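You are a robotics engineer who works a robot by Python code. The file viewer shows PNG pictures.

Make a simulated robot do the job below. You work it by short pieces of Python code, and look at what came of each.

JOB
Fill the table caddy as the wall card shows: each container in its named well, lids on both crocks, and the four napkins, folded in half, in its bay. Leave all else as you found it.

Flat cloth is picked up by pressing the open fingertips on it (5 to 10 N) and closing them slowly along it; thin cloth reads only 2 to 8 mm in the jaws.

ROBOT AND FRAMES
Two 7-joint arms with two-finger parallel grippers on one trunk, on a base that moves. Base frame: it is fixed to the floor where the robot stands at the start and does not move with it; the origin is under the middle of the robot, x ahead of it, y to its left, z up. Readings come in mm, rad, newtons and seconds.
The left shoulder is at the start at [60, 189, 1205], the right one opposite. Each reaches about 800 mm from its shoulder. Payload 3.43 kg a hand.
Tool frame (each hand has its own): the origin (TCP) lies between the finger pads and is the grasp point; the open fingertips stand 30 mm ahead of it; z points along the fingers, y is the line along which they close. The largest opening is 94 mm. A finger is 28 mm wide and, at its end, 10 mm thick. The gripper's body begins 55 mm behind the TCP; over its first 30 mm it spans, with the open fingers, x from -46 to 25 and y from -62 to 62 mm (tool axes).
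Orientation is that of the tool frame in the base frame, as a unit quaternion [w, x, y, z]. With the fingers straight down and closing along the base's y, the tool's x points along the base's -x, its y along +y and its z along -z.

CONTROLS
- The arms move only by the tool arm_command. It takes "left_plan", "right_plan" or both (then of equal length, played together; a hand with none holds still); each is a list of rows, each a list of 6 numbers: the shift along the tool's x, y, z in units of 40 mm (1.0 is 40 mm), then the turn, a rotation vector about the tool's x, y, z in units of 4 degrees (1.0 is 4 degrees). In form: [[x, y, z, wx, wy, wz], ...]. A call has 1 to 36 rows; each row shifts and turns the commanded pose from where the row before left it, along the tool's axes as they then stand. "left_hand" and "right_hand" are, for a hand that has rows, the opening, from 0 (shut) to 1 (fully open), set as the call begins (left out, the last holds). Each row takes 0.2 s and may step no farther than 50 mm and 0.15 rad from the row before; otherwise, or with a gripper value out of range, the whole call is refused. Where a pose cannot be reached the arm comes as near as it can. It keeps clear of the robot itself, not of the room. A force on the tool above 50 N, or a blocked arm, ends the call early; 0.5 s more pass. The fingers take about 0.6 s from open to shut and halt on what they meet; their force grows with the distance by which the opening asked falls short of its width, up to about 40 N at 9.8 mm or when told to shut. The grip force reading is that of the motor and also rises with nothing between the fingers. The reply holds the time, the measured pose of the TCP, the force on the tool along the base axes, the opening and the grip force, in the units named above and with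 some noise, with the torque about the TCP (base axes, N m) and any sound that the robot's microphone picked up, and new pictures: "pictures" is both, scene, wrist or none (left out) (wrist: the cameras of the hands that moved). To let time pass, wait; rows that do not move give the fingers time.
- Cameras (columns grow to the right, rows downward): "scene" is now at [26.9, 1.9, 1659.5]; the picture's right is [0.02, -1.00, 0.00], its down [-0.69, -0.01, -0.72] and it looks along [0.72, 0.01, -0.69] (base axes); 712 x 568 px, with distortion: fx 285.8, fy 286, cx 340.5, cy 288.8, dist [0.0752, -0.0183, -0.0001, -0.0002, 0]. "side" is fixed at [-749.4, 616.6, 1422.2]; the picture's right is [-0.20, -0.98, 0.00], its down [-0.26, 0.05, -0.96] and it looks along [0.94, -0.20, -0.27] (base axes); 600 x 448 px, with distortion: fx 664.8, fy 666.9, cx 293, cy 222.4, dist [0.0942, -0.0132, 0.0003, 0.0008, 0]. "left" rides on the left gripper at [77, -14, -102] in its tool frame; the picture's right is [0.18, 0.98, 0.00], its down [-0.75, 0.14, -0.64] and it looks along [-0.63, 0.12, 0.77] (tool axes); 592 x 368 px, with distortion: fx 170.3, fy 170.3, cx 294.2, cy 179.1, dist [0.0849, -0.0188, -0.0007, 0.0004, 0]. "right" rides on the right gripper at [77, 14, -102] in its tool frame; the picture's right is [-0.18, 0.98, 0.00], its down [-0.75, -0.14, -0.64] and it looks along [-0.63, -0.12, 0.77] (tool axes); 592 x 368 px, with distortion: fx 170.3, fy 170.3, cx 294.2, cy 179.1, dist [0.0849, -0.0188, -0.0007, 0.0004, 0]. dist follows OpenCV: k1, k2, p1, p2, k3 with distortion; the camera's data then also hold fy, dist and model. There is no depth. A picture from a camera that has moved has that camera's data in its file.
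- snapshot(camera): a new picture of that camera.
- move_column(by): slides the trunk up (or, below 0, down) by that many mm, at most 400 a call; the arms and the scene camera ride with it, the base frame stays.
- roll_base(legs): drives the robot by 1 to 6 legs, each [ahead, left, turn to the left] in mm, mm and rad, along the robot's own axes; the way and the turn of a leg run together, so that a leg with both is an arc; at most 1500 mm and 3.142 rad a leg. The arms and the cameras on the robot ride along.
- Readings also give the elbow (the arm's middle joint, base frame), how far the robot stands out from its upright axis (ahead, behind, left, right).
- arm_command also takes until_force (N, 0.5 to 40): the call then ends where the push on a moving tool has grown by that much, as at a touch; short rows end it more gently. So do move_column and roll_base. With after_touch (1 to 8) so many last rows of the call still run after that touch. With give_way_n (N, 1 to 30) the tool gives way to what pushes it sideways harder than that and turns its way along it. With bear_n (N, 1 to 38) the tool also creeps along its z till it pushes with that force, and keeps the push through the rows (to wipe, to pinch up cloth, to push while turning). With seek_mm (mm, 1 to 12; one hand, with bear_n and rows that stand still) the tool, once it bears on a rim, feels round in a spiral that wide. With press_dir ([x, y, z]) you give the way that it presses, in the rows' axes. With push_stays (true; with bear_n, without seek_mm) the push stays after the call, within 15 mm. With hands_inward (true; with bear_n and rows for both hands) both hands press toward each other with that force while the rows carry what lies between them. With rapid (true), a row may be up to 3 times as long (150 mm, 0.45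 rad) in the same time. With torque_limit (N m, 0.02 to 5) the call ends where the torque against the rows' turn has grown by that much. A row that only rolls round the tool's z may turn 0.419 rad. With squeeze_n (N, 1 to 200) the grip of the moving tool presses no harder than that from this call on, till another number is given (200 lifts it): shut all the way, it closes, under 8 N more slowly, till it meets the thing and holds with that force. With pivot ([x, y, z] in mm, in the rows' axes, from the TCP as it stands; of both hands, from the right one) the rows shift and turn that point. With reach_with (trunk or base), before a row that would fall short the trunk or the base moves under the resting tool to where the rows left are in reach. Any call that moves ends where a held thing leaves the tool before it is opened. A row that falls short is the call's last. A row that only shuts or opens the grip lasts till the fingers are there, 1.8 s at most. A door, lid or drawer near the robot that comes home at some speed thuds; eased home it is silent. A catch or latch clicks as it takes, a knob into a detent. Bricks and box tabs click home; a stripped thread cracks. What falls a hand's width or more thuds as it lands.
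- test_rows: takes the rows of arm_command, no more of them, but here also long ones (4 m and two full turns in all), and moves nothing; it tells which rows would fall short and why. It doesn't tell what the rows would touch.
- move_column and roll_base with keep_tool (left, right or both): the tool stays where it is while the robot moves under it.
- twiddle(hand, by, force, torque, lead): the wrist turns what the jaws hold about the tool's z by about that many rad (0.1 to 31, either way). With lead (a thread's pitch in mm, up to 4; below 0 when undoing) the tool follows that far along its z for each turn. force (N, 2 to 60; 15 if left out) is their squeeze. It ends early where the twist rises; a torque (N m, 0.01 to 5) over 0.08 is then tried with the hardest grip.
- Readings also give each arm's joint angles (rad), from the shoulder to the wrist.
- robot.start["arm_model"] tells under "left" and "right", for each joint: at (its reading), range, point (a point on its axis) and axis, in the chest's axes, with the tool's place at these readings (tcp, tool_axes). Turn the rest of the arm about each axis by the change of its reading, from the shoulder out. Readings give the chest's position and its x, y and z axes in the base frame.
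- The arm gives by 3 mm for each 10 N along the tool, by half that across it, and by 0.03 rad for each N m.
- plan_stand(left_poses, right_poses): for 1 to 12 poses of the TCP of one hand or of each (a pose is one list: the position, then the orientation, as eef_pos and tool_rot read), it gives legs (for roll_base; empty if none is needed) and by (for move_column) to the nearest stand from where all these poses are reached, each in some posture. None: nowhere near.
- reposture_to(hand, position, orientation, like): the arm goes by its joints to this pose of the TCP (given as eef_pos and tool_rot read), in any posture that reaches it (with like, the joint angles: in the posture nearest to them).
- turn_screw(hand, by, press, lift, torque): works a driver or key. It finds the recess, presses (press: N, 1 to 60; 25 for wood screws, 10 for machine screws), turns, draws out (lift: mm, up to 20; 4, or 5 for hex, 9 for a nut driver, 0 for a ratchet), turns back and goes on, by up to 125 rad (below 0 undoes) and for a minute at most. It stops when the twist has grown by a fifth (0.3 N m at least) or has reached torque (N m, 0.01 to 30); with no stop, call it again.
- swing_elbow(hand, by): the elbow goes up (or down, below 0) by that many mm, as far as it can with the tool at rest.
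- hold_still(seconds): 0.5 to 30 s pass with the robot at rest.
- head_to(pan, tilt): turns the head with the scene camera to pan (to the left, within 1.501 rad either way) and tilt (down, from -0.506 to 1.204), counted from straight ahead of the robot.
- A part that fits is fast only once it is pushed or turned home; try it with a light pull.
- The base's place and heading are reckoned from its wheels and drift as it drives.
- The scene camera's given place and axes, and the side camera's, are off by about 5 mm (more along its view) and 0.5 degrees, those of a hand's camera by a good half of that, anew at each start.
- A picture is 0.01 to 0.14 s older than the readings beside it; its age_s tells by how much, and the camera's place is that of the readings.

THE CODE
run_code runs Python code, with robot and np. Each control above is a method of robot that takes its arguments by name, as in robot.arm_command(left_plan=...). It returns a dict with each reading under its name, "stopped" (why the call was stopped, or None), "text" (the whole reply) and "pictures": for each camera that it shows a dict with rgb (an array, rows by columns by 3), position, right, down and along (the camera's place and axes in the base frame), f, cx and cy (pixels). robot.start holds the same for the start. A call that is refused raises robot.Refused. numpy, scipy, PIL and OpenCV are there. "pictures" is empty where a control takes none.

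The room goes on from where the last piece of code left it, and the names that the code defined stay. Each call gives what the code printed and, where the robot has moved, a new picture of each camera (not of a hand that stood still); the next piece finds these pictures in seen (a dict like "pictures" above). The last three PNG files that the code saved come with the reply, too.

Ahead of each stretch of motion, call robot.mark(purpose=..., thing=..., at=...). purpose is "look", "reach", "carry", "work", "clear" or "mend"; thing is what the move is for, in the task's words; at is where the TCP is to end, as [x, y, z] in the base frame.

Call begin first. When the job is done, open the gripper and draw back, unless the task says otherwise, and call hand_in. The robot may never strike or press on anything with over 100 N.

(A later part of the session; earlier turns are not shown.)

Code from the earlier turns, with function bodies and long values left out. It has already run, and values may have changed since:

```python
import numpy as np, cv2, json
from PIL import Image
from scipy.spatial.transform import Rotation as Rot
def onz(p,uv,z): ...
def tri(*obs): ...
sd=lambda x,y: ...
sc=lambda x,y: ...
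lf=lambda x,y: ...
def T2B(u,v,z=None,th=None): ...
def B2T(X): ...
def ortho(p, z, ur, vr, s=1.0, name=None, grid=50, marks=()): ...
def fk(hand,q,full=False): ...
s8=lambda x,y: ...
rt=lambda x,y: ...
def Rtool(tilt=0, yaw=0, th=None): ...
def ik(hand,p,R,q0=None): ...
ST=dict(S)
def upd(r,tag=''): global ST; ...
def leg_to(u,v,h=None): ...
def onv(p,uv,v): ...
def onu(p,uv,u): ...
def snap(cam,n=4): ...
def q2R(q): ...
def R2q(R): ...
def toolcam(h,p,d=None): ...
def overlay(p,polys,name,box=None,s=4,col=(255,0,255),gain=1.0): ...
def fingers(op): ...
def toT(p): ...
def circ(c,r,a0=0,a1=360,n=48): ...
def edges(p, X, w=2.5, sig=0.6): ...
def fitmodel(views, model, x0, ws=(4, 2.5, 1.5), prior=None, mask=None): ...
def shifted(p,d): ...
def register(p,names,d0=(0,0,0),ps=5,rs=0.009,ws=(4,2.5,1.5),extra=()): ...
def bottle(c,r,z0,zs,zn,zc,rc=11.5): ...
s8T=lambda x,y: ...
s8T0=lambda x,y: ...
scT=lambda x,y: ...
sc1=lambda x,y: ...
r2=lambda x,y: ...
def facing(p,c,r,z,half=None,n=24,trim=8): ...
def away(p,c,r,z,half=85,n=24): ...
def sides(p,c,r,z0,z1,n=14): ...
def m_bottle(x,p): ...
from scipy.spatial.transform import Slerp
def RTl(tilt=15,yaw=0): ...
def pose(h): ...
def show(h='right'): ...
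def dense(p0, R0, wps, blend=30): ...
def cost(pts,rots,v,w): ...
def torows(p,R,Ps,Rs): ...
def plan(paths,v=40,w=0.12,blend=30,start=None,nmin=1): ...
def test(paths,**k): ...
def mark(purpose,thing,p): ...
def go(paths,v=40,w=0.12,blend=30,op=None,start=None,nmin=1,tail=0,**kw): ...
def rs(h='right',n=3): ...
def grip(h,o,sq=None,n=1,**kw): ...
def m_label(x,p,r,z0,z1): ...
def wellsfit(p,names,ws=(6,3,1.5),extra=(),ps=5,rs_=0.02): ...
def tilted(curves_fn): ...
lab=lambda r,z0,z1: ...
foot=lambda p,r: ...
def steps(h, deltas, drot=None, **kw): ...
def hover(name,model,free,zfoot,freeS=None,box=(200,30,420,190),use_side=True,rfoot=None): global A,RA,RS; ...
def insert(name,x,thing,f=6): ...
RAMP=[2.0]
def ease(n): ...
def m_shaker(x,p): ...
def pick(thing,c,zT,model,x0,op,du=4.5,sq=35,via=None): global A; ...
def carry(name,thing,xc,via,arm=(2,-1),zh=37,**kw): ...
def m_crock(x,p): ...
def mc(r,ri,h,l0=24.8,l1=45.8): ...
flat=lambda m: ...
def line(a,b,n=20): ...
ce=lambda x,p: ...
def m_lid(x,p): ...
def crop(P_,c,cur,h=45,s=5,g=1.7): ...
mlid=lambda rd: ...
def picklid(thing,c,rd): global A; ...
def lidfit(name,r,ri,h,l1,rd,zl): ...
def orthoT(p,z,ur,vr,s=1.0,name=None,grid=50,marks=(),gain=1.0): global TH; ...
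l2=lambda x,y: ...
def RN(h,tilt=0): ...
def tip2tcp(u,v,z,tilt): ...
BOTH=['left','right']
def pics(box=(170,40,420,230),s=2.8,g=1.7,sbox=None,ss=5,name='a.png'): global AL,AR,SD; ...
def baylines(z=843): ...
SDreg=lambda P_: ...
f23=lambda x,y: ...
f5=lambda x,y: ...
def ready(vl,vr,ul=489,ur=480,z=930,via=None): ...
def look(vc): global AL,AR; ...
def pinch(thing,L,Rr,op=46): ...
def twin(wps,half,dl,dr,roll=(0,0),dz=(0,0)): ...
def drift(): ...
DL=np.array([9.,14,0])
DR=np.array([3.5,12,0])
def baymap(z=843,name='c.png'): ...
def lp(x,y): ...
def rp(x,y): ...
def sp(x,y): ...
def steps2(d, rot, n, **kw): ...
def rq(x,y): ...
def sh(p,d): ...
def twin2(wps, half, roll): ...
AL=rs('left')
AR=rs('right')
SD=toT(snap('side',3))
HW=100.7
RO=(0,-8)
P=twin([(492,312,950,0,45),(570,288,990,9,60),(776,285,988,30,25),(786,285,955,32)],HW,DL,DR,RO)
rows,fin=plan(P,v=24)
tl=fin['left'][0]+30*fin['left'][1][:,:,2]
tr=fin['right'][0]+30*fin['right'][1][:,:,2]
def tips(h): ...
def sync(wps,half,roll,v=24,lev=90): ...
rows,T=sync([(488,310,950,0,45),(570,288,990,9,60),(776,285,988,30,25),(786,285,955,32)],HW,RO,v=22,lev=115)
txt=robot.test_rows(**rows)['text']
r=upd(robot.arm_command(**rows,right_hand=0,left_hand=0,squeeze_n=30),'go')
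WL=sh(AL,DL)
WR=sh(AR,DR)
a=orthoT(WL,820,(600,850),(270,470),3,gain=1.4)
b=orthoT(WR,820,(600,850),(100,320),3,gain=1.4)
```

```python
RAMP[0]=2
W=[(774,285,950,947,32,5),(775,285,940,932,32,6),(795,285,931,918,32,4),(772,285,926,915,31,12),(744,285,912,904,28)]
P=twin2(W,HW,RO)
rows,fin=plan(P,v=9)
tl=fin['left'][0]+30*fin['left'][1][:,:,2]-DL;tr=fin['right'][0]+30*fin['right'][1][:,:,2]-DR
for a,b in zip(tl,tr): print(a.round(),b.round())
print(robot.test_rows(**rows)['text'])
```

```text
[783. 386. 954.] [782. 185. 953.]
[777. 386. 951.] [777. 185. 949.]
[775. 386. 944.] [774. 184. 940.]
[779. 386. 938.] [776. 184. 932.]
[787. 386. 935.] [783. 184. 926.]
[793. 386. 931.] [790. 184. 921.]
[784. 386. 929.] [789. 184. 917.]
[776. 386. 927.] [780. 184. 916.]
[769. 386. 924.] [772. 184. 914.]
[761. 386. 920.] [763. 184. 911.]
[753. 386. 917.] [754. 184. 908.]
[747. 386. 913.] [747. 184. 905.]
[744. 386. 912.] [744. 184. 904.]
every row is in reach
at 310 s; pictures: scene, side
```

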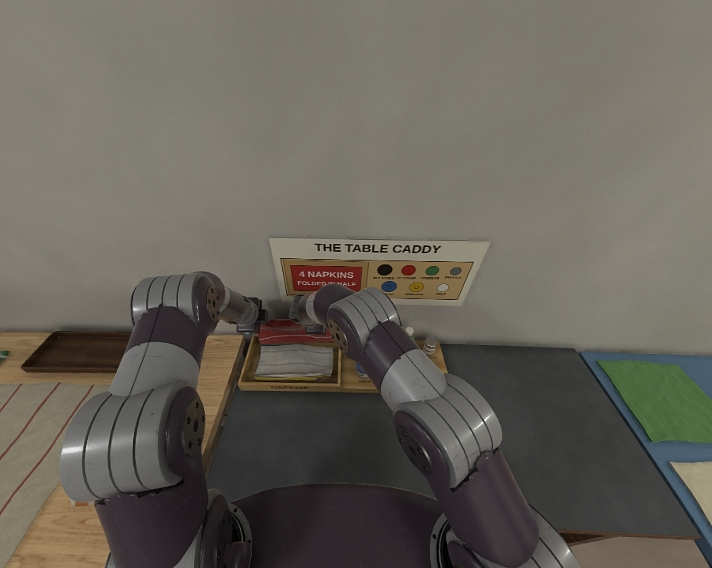

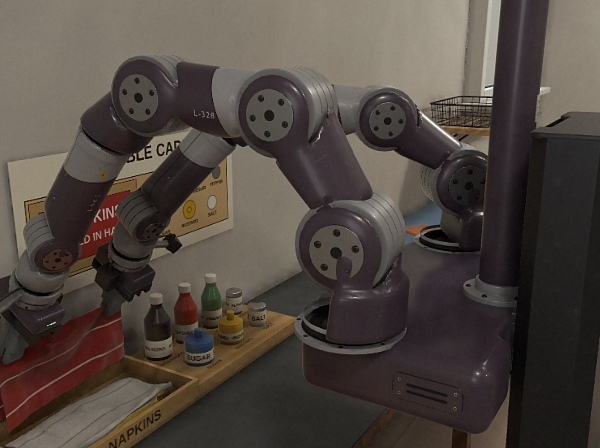

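```python
P=twin2([(774,285,950,947,32,5),(775,285,941,933,32,6),(796,285,935,922,32)],HW,RO)
mark('carry','red napkin',P['right'][-1][0])
go(P,v=9)
pics(box=(140,20,450,230),s=2.3,sbox=(0,290,240,448),ss=5)
```

```text
["left joints allow a turn about the tool's z of: [1.047, -6.283]", "right joints allow a turn about the tool's z of: [3.491, -2.793]", 'stops so far: 4, the hardest at 72 N']
left T [789.1 400.1 960.8] tilt u/v [32.3 -0.1] yaw -89.9 F [ 0.6 -0.5  0.8] op 1.9 gf 39.6 t 312.1
   err [0.  0.4 0.4] [-2. -5.  0.]
right T [784.5 201.  947.6] tilt u/v [32.  -9.5] yaw 90.3 F [ 0.5  0.3 -0.1] op 2.2 gf 40.0 t 312.1
   err [0.7 0.6 0.4] [-3.  1.  3.]
at 312 s; pictures: scene, right, left, side, a.png, b.png
```

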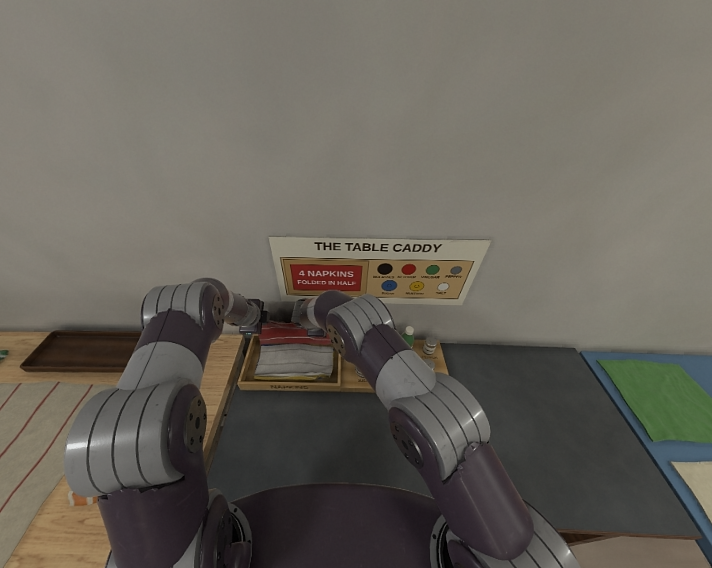

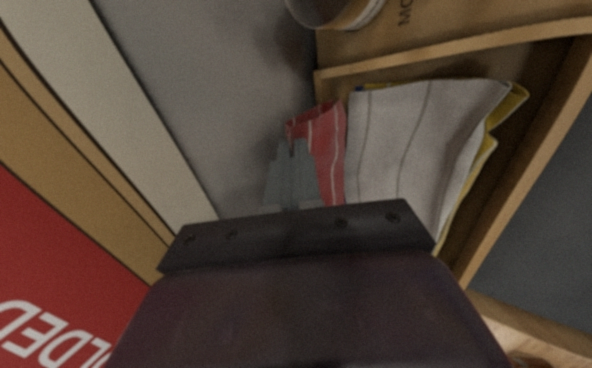

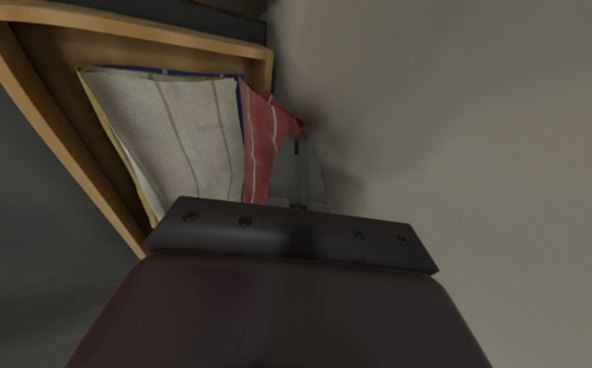

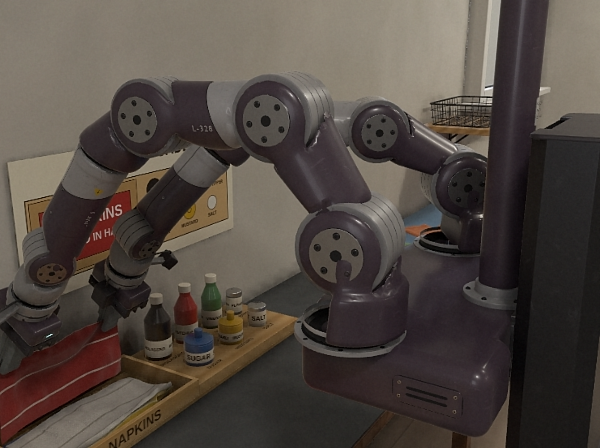

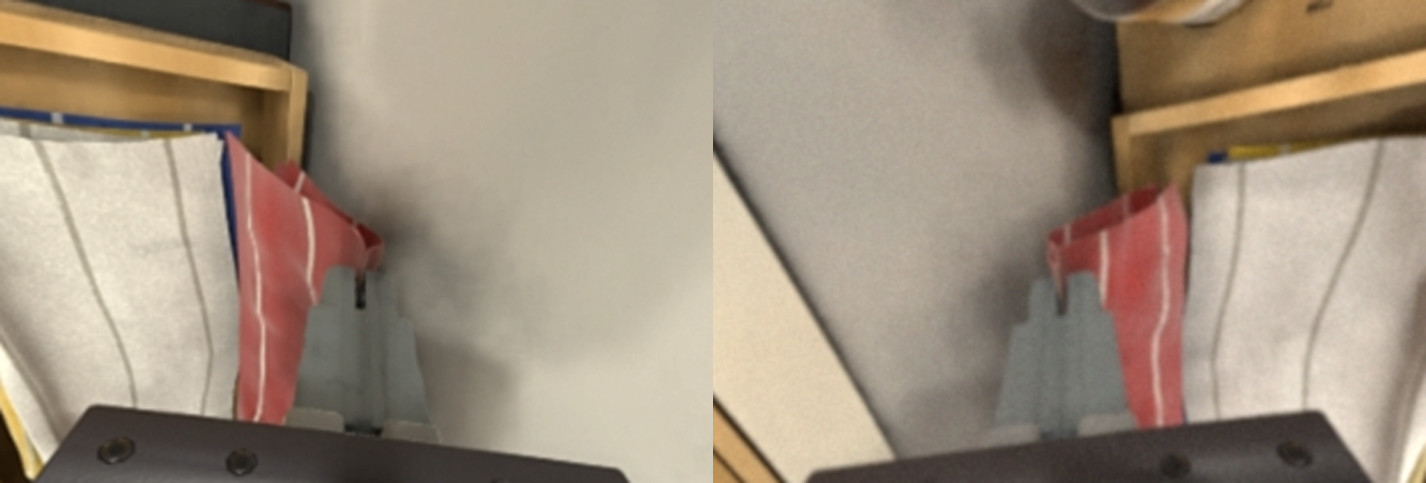

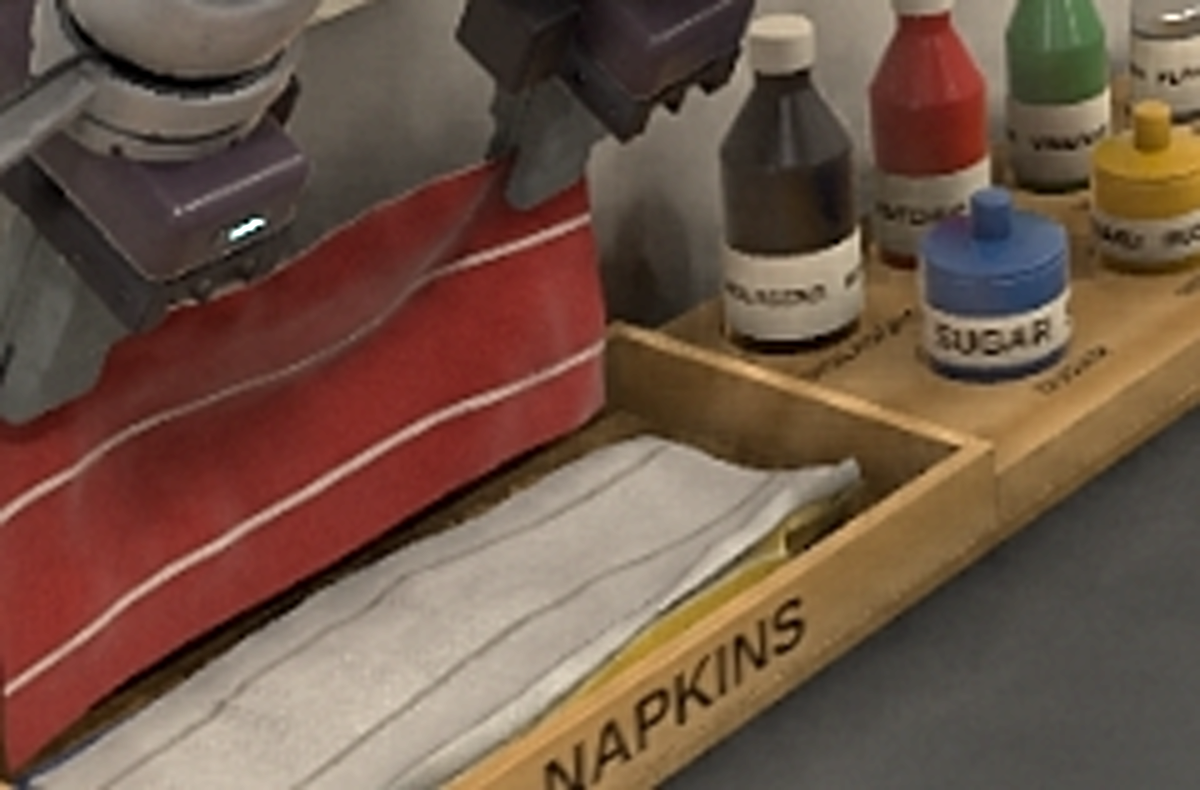

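```python
P=twin2([(795,285,927,913,32,5),(771,285,924,911,31,12),(743,285,910,901,28)],HW,RO)
mark('carry','red napkin',P['right'][-1][0])
go(P,v=10)
pics(box=(140,20,450,230),s=2.3,sbox=(0,290,240,448),ss=5)
```

```text
["left joints allow a turn about the tool's z of: [1.047, -6.283]", "right joints allow a turn about the tool's z of: [3.491, -2.967]", 'stops so far: 4, the hardest at 72 N']
left T [738.  399.7 936.4] tilt u/v [27.8 -0.1] yaw -89.8 F [ 0.1 -0.5  0.7] op 1.9 gf 40.2 t 314.6
   err [ 0.1  0.  -0.1] [-2.  3.  2.]
right T [732.3 200.1 927.3] tilt u/v [28.2 -9.2] yaw 89.9 F [ 0.6  0.3 -0.1] op 2.2 gf 39.9 t 314.6
   err [-0.3 -0.4  0.1] [-2. -3. -3.]
at 315 s; pictures: scene, right, left, side, a.png, b.png
```

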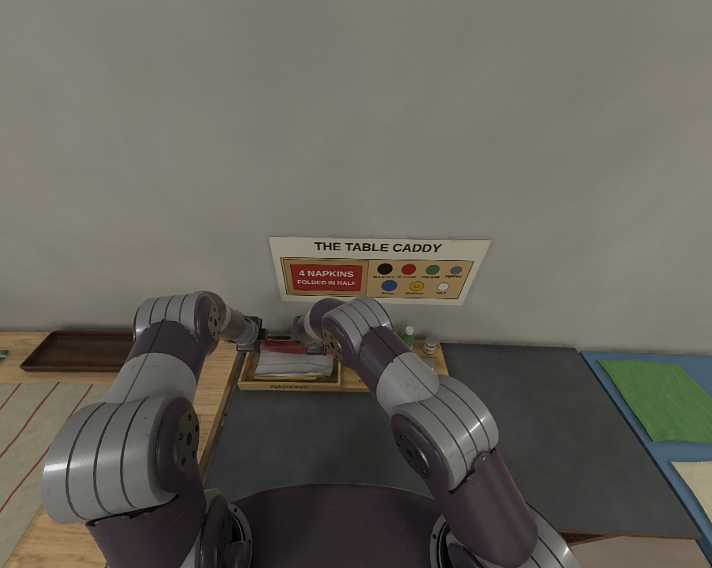

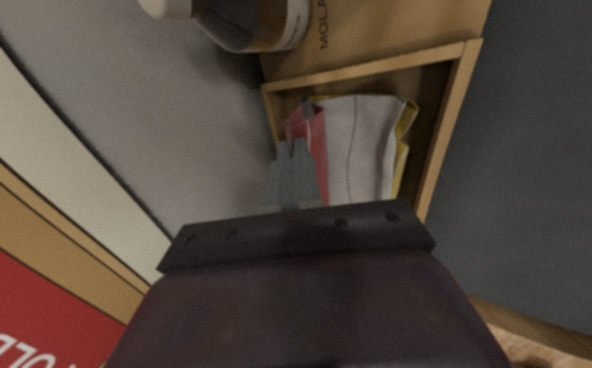

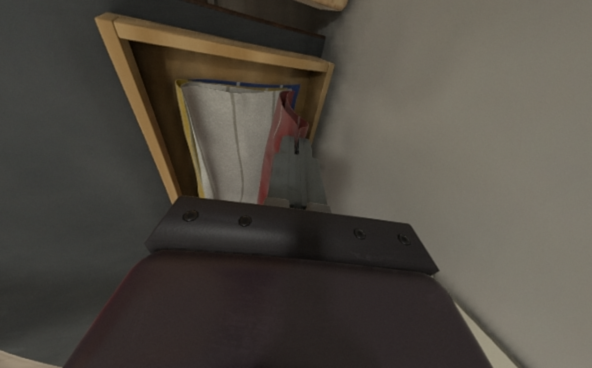

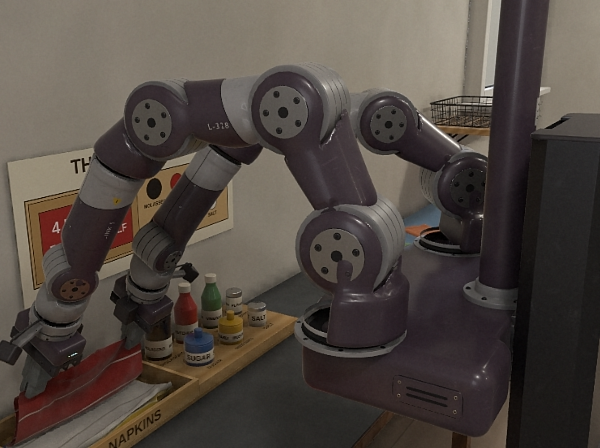

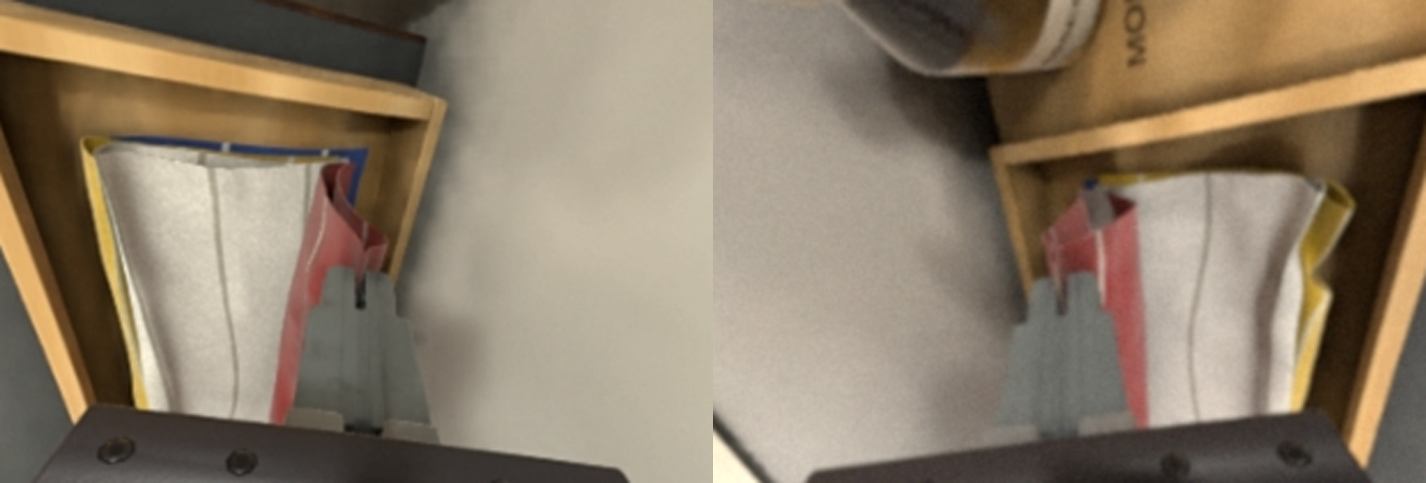

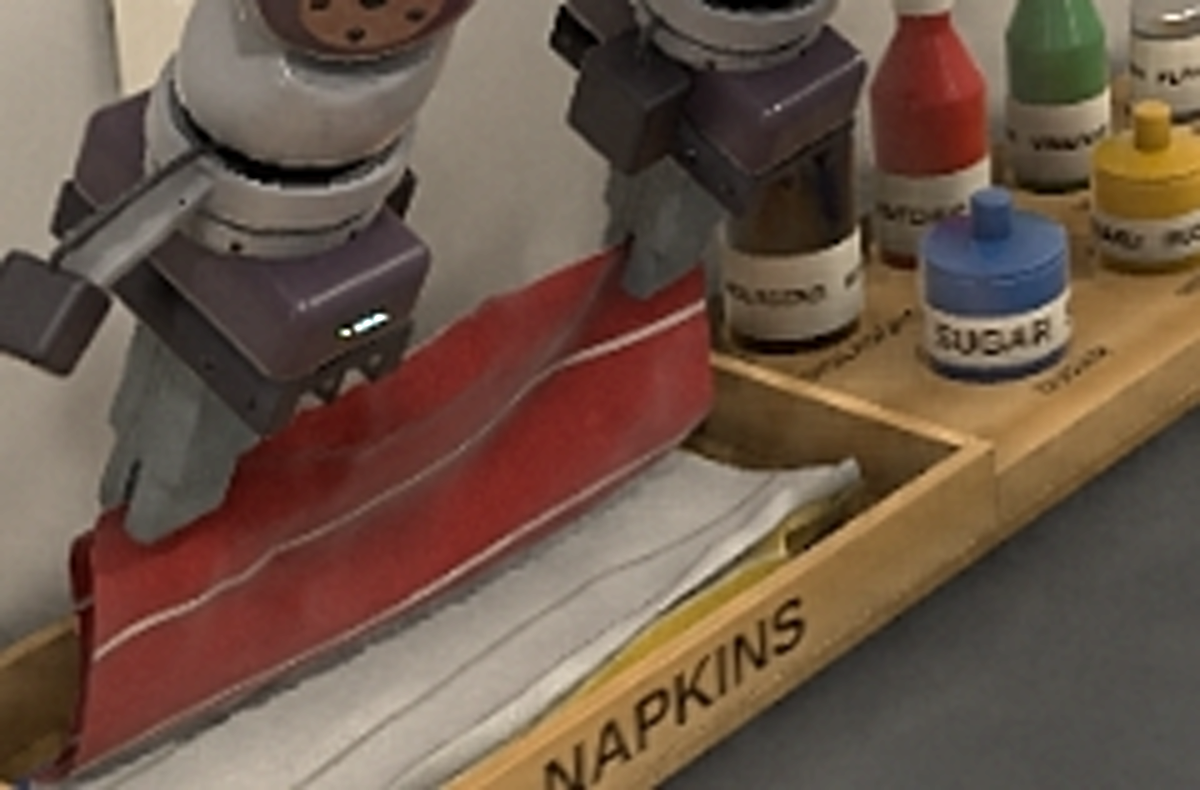

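```python
WL=sh(AL,DL);WR=sh(AR,DR)
for z in (816,824): print(z,'L',onz(WL,lp(351,163),z),'R near',onz(WR,rp(1114,193),z),'R far',onz(WR,rp(1083,190),z))
Image.fromarray(np.hstack([overlay(AL,[],None,(255,70,325,150),9,gain=1.9),overlay(AR,[],None,(270,80,340,160),9,gain=1.9)])).save('a.png')
```

```text
816 L [785.  409.1 816. ] R near [758.8 161.3 816. ] R far [776.7 158.1 816. ]
824 L [780.4 411.3 824. ] R near [755.1 159.9 824. ] R far [772.2 156.8 824. ]
at 315 s; pictures: a.png
```

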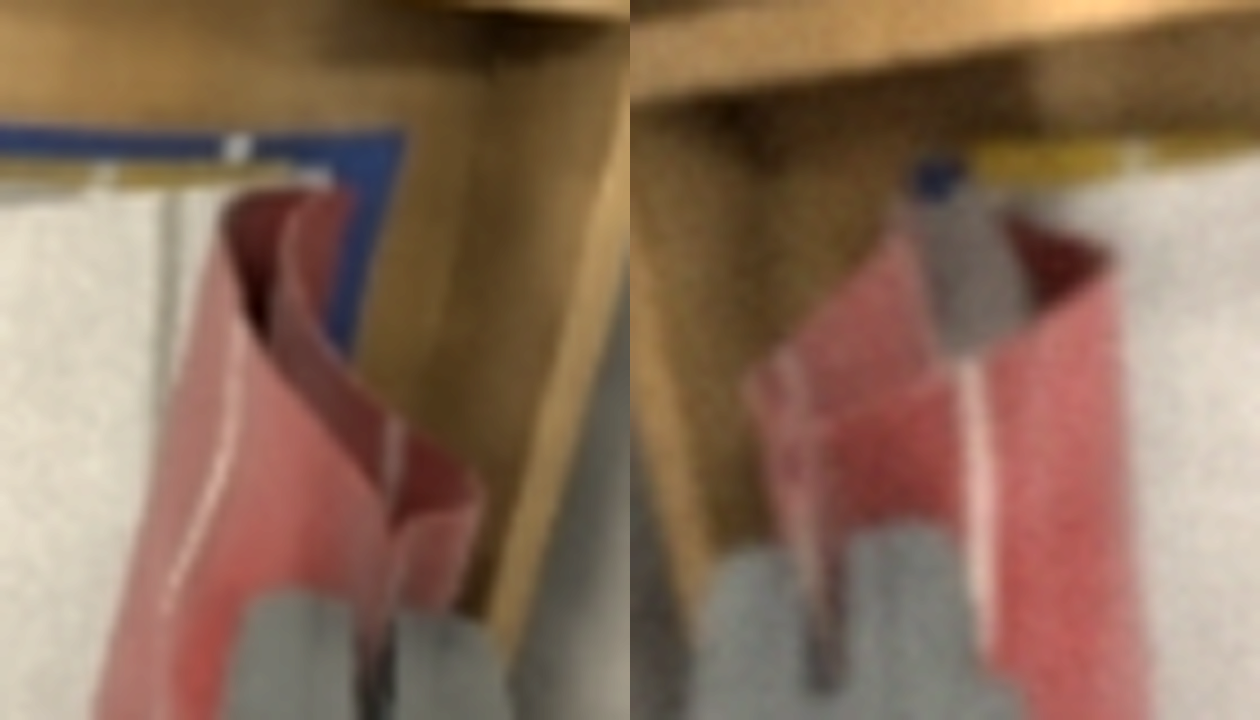

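```python
P=twin2([(709,285,877,873,24,15),(677,285,840,842,20)],HW,RO)
go(P,v=14)
assert not ST['stopped']
mark('clear','red napkin',(640,200,935))
grip(BOTH,23,200)
pics(box=(140,20,450,230),s=2.3,sbox=(0,290,240,448),ss=5)
```

```text
["left joints allow a turn about the tool's z of: [1.047, -6.283]", "right joints allow a turn about the tool's z of: [3.491, -2.967]", 'stops so far: 4, the hardest at 72 N']
left T [675.8 399.9 867.9] tilt u/v [20.1  0.2] yaw -90.0 F [ 0.1 -0.6  0.6] op 1.9 gf 39.8 t 316.8
   err [ 0.1  0.2 -0.3] [ 4. -2.  1.]
right T [670.2 200.5 870.3] tilt u/v [20.1 -8.2] yaw 89.8 F [ 0.8  0.6 -0.3] op 2.2 gf 40.0 t 316.8
   err [-0.2  0.1  0.4] [ 5. -2. -2.]
left T [676.  399.8 867.6] tilt u/v [20.   0.2] yaw -90.0 F [ 0.2 -0.5  0.4] op 23.0 gf 0.0 t 317.4
right T [670.7 200.5 869.6] tilt u/v [19.9 -8.2] yaw 89.8 F [0.5 0.2 0.1] op 23.0 gf 0.0 t 317.4
at 317 s; pictures: scene, right, left, side, a.png, b.png
```

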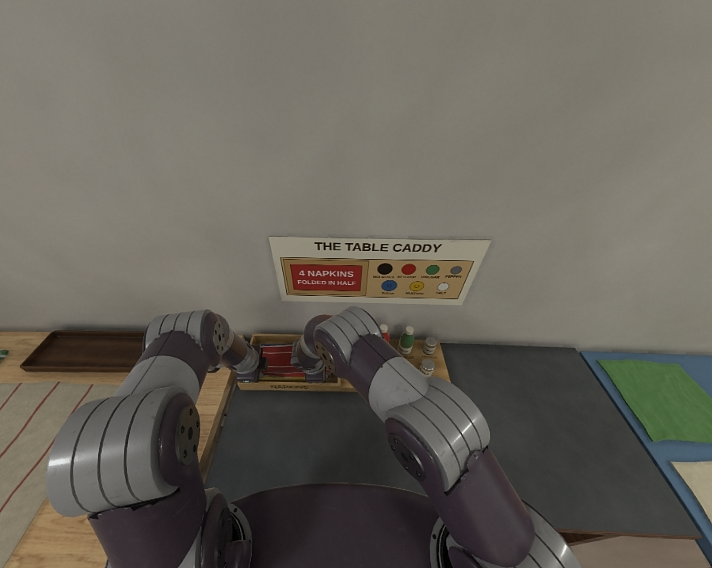

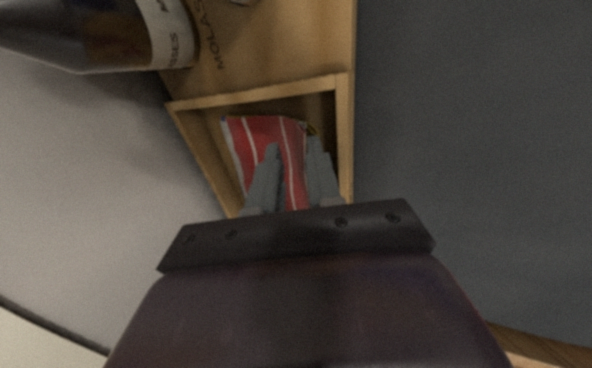

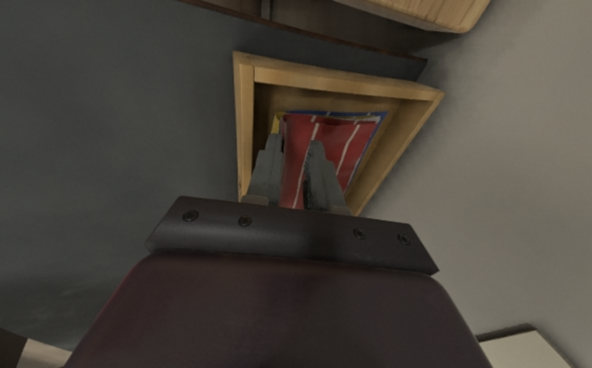

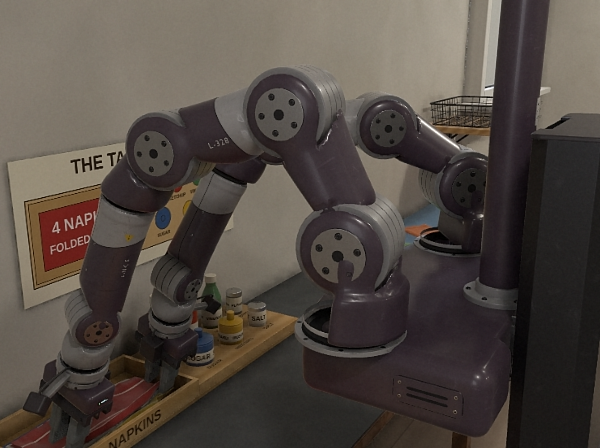

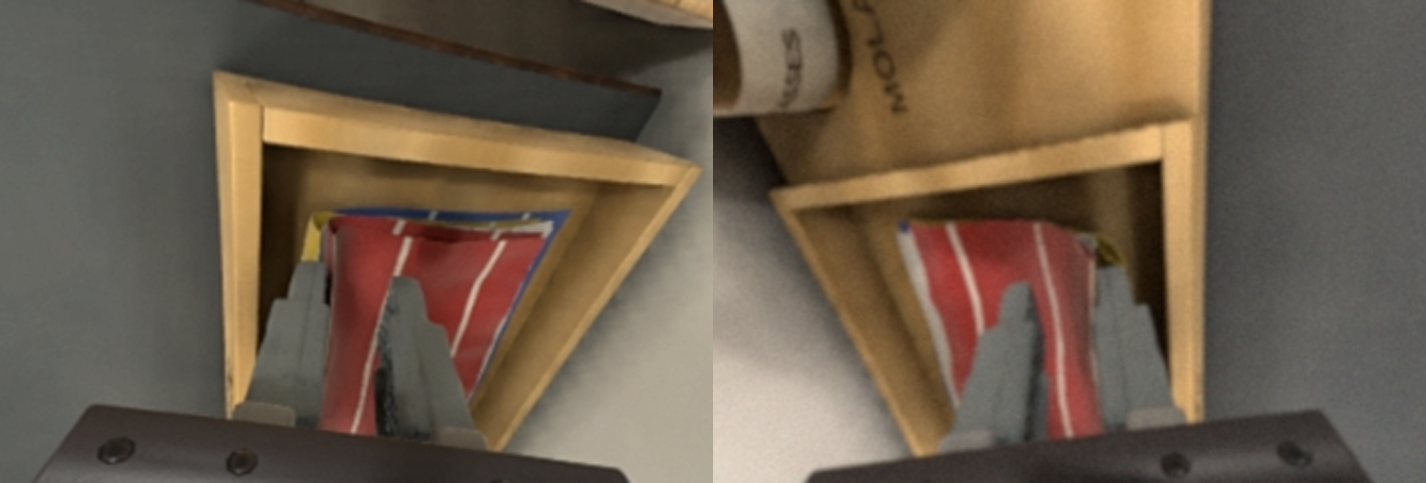

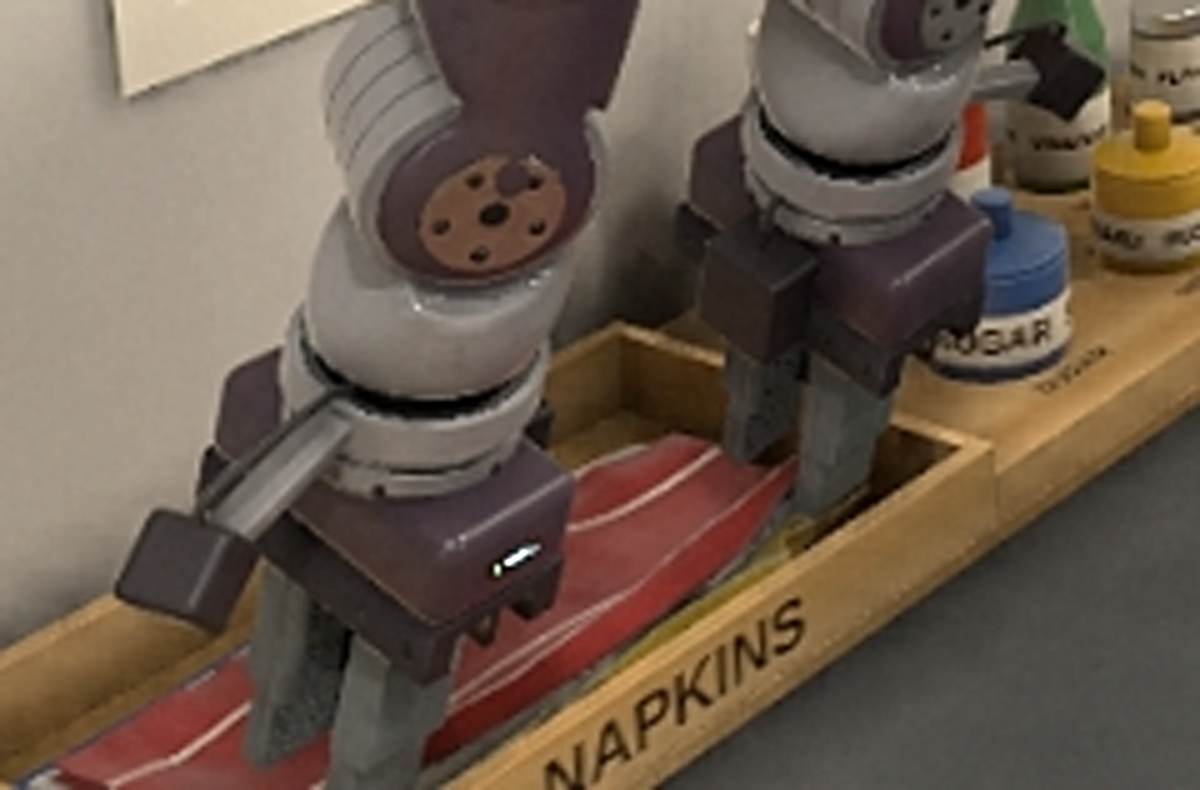

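```python
RAMP[0]=3
P=twin2([(664,285,856,858,20,8),(640,285,895,895,18,25)],HW,RO)
P['left'].append((np.array([600,420,985.]),RN('left',16)));P['right'].append((np.array([595,170,985.]),RN('right',16)))
test(P,v=18)
mark('clear','red napkin',(595,170,985))
go(P,v=18,tail=2)
pics(box=(100,20,500,230),s=1.8,sbox=(0,290,240,448),ss=5)
SC=toT(snap('scene',4));overlay(SC,[],'c.png',(230,310,460,400),6,gain=1.6)
```

```text
11 rows: every row is in reach
["left joints allow a turn about the tool's z of: [0.873, -6.283]", "right joints allow a turn about the tool's z of: [3.665, -2.967]", 'stops so far: 4, the hardest at 72 N']
left T [599.8 419.8 985.1] tilt u/v [16.1  0.1] yaw -90.1 F [ 0.1 -0.4  0.7] op 23.0 gf 0.1 t 320.1
   err [-0.2 -0.2  0.1] [ 2. -1. -1.]
right T [595.1 170.5 985.5] tilt u/v [15.9 -0.5] yaw 90.0 F [ 0.4  0.1 -0.5] op 23.0 gf 0.0 t 320.1
   err [0.1 0.5 0.5] [-8.  2. -3.]
at 320 s; pictures: scene, right, left, side, a.png, b.png, c.png
```

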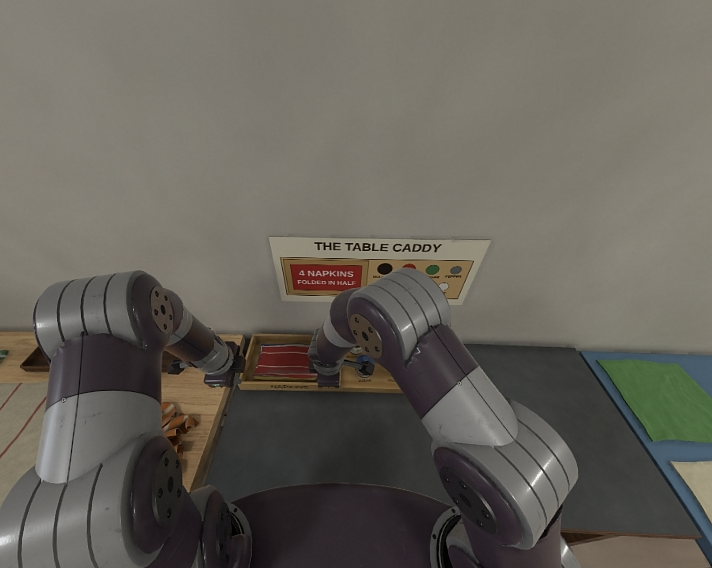

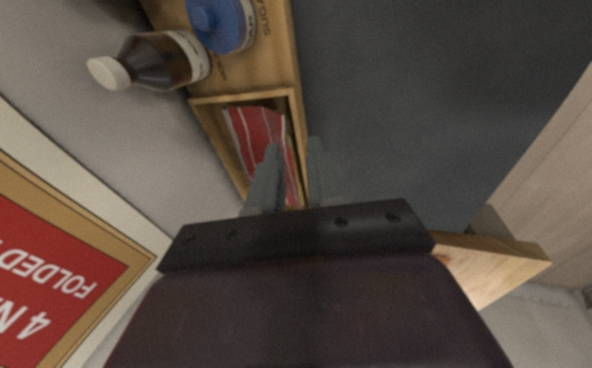

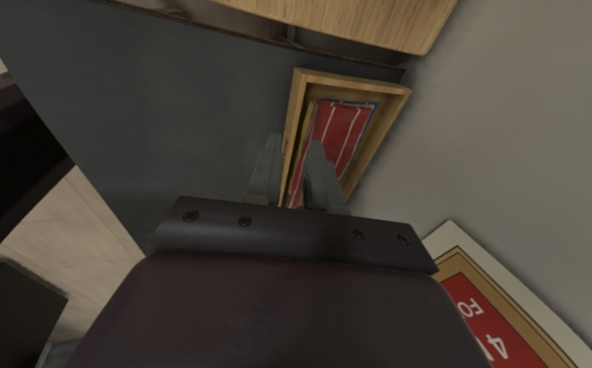

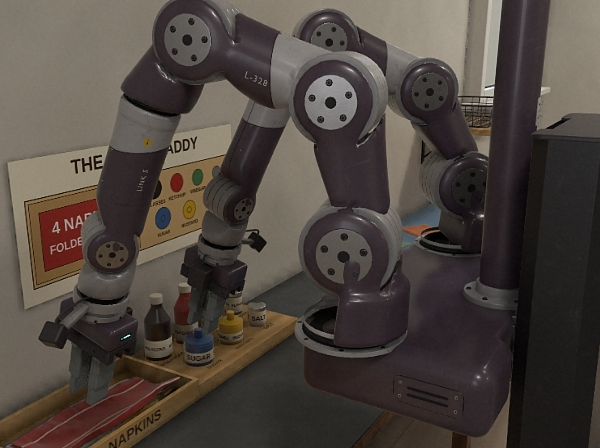

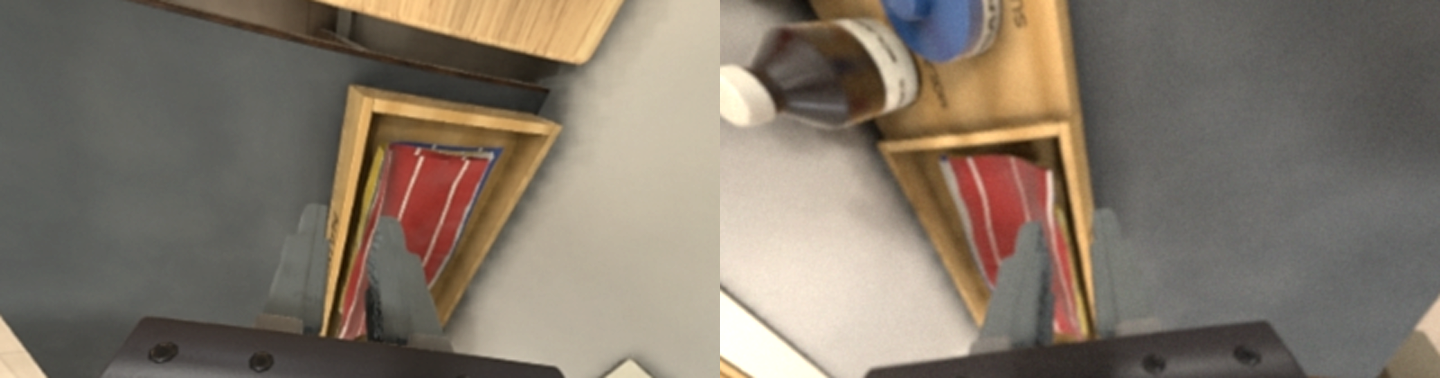

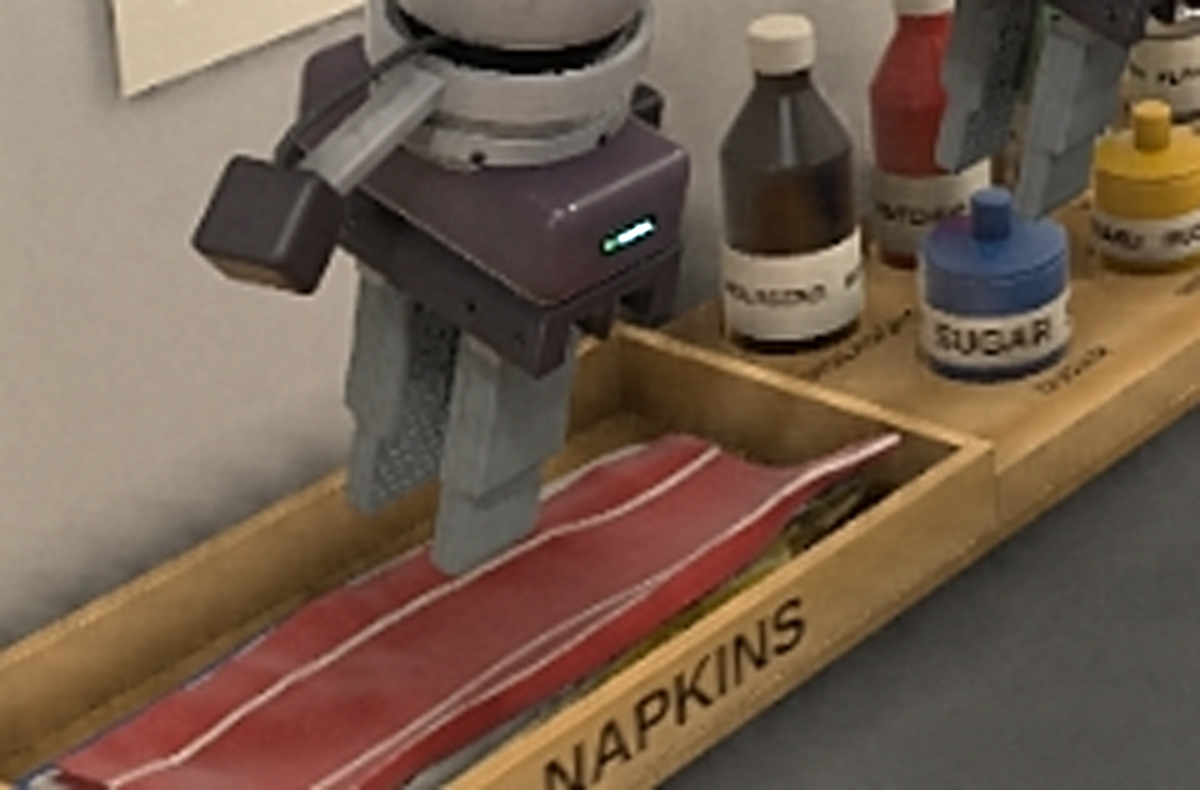

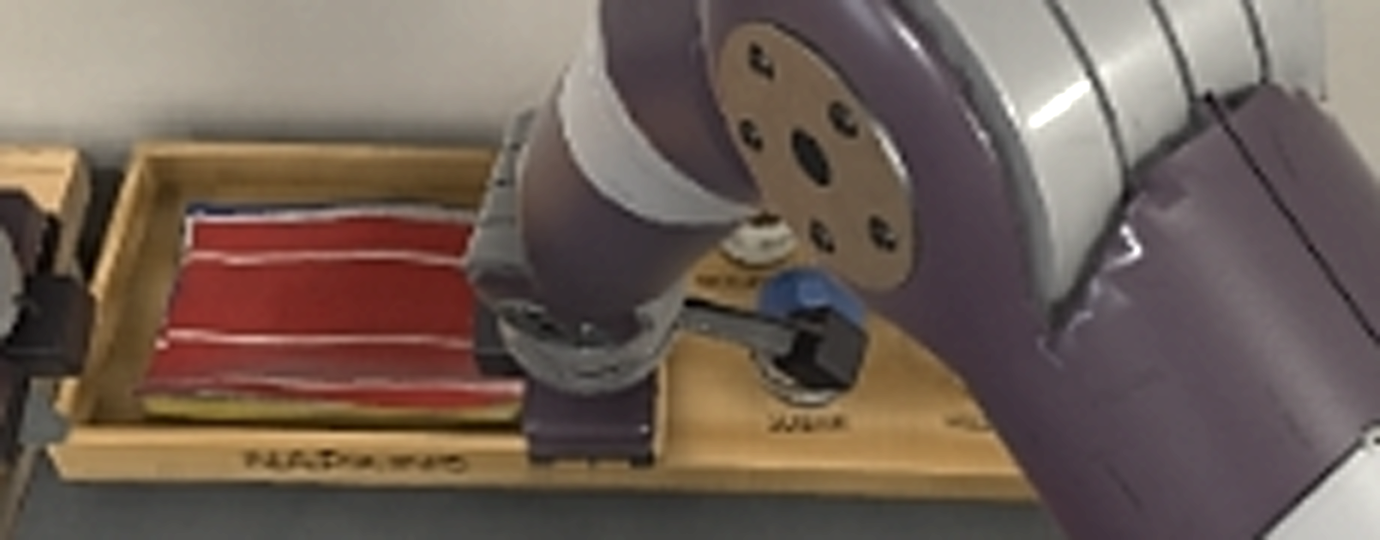

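```python
AL=rs('left',6);AR=rs('right',6);SD=toT(snap('side',6));SC=toT(snap('scene',6))
Image.fromarray(np.hstack([overlay(AL,[],None,(270,85,390,215),6,gain=1.9),overlay(AR,[],None,(200,85,320,215),6,gain=1.9)])).save('a.png')
overlay(SD,[],'b.png',(0,355,200,448),7,gain=1.7)
overlay(SC,[],'c.png',(235,330,345,392),12,gain=1.7)
WL=sh(AL,DL);WR=sh(AR,DR)
print('red R tip',tri((WR,(282.2,114.4)),(SD,sp(898,438))))
```

```text
red R tip (array([656.5, 166.4, 844.2]), [4.3, 4.3])
at 320 s; pictures: a.png, b.png, c.png
```

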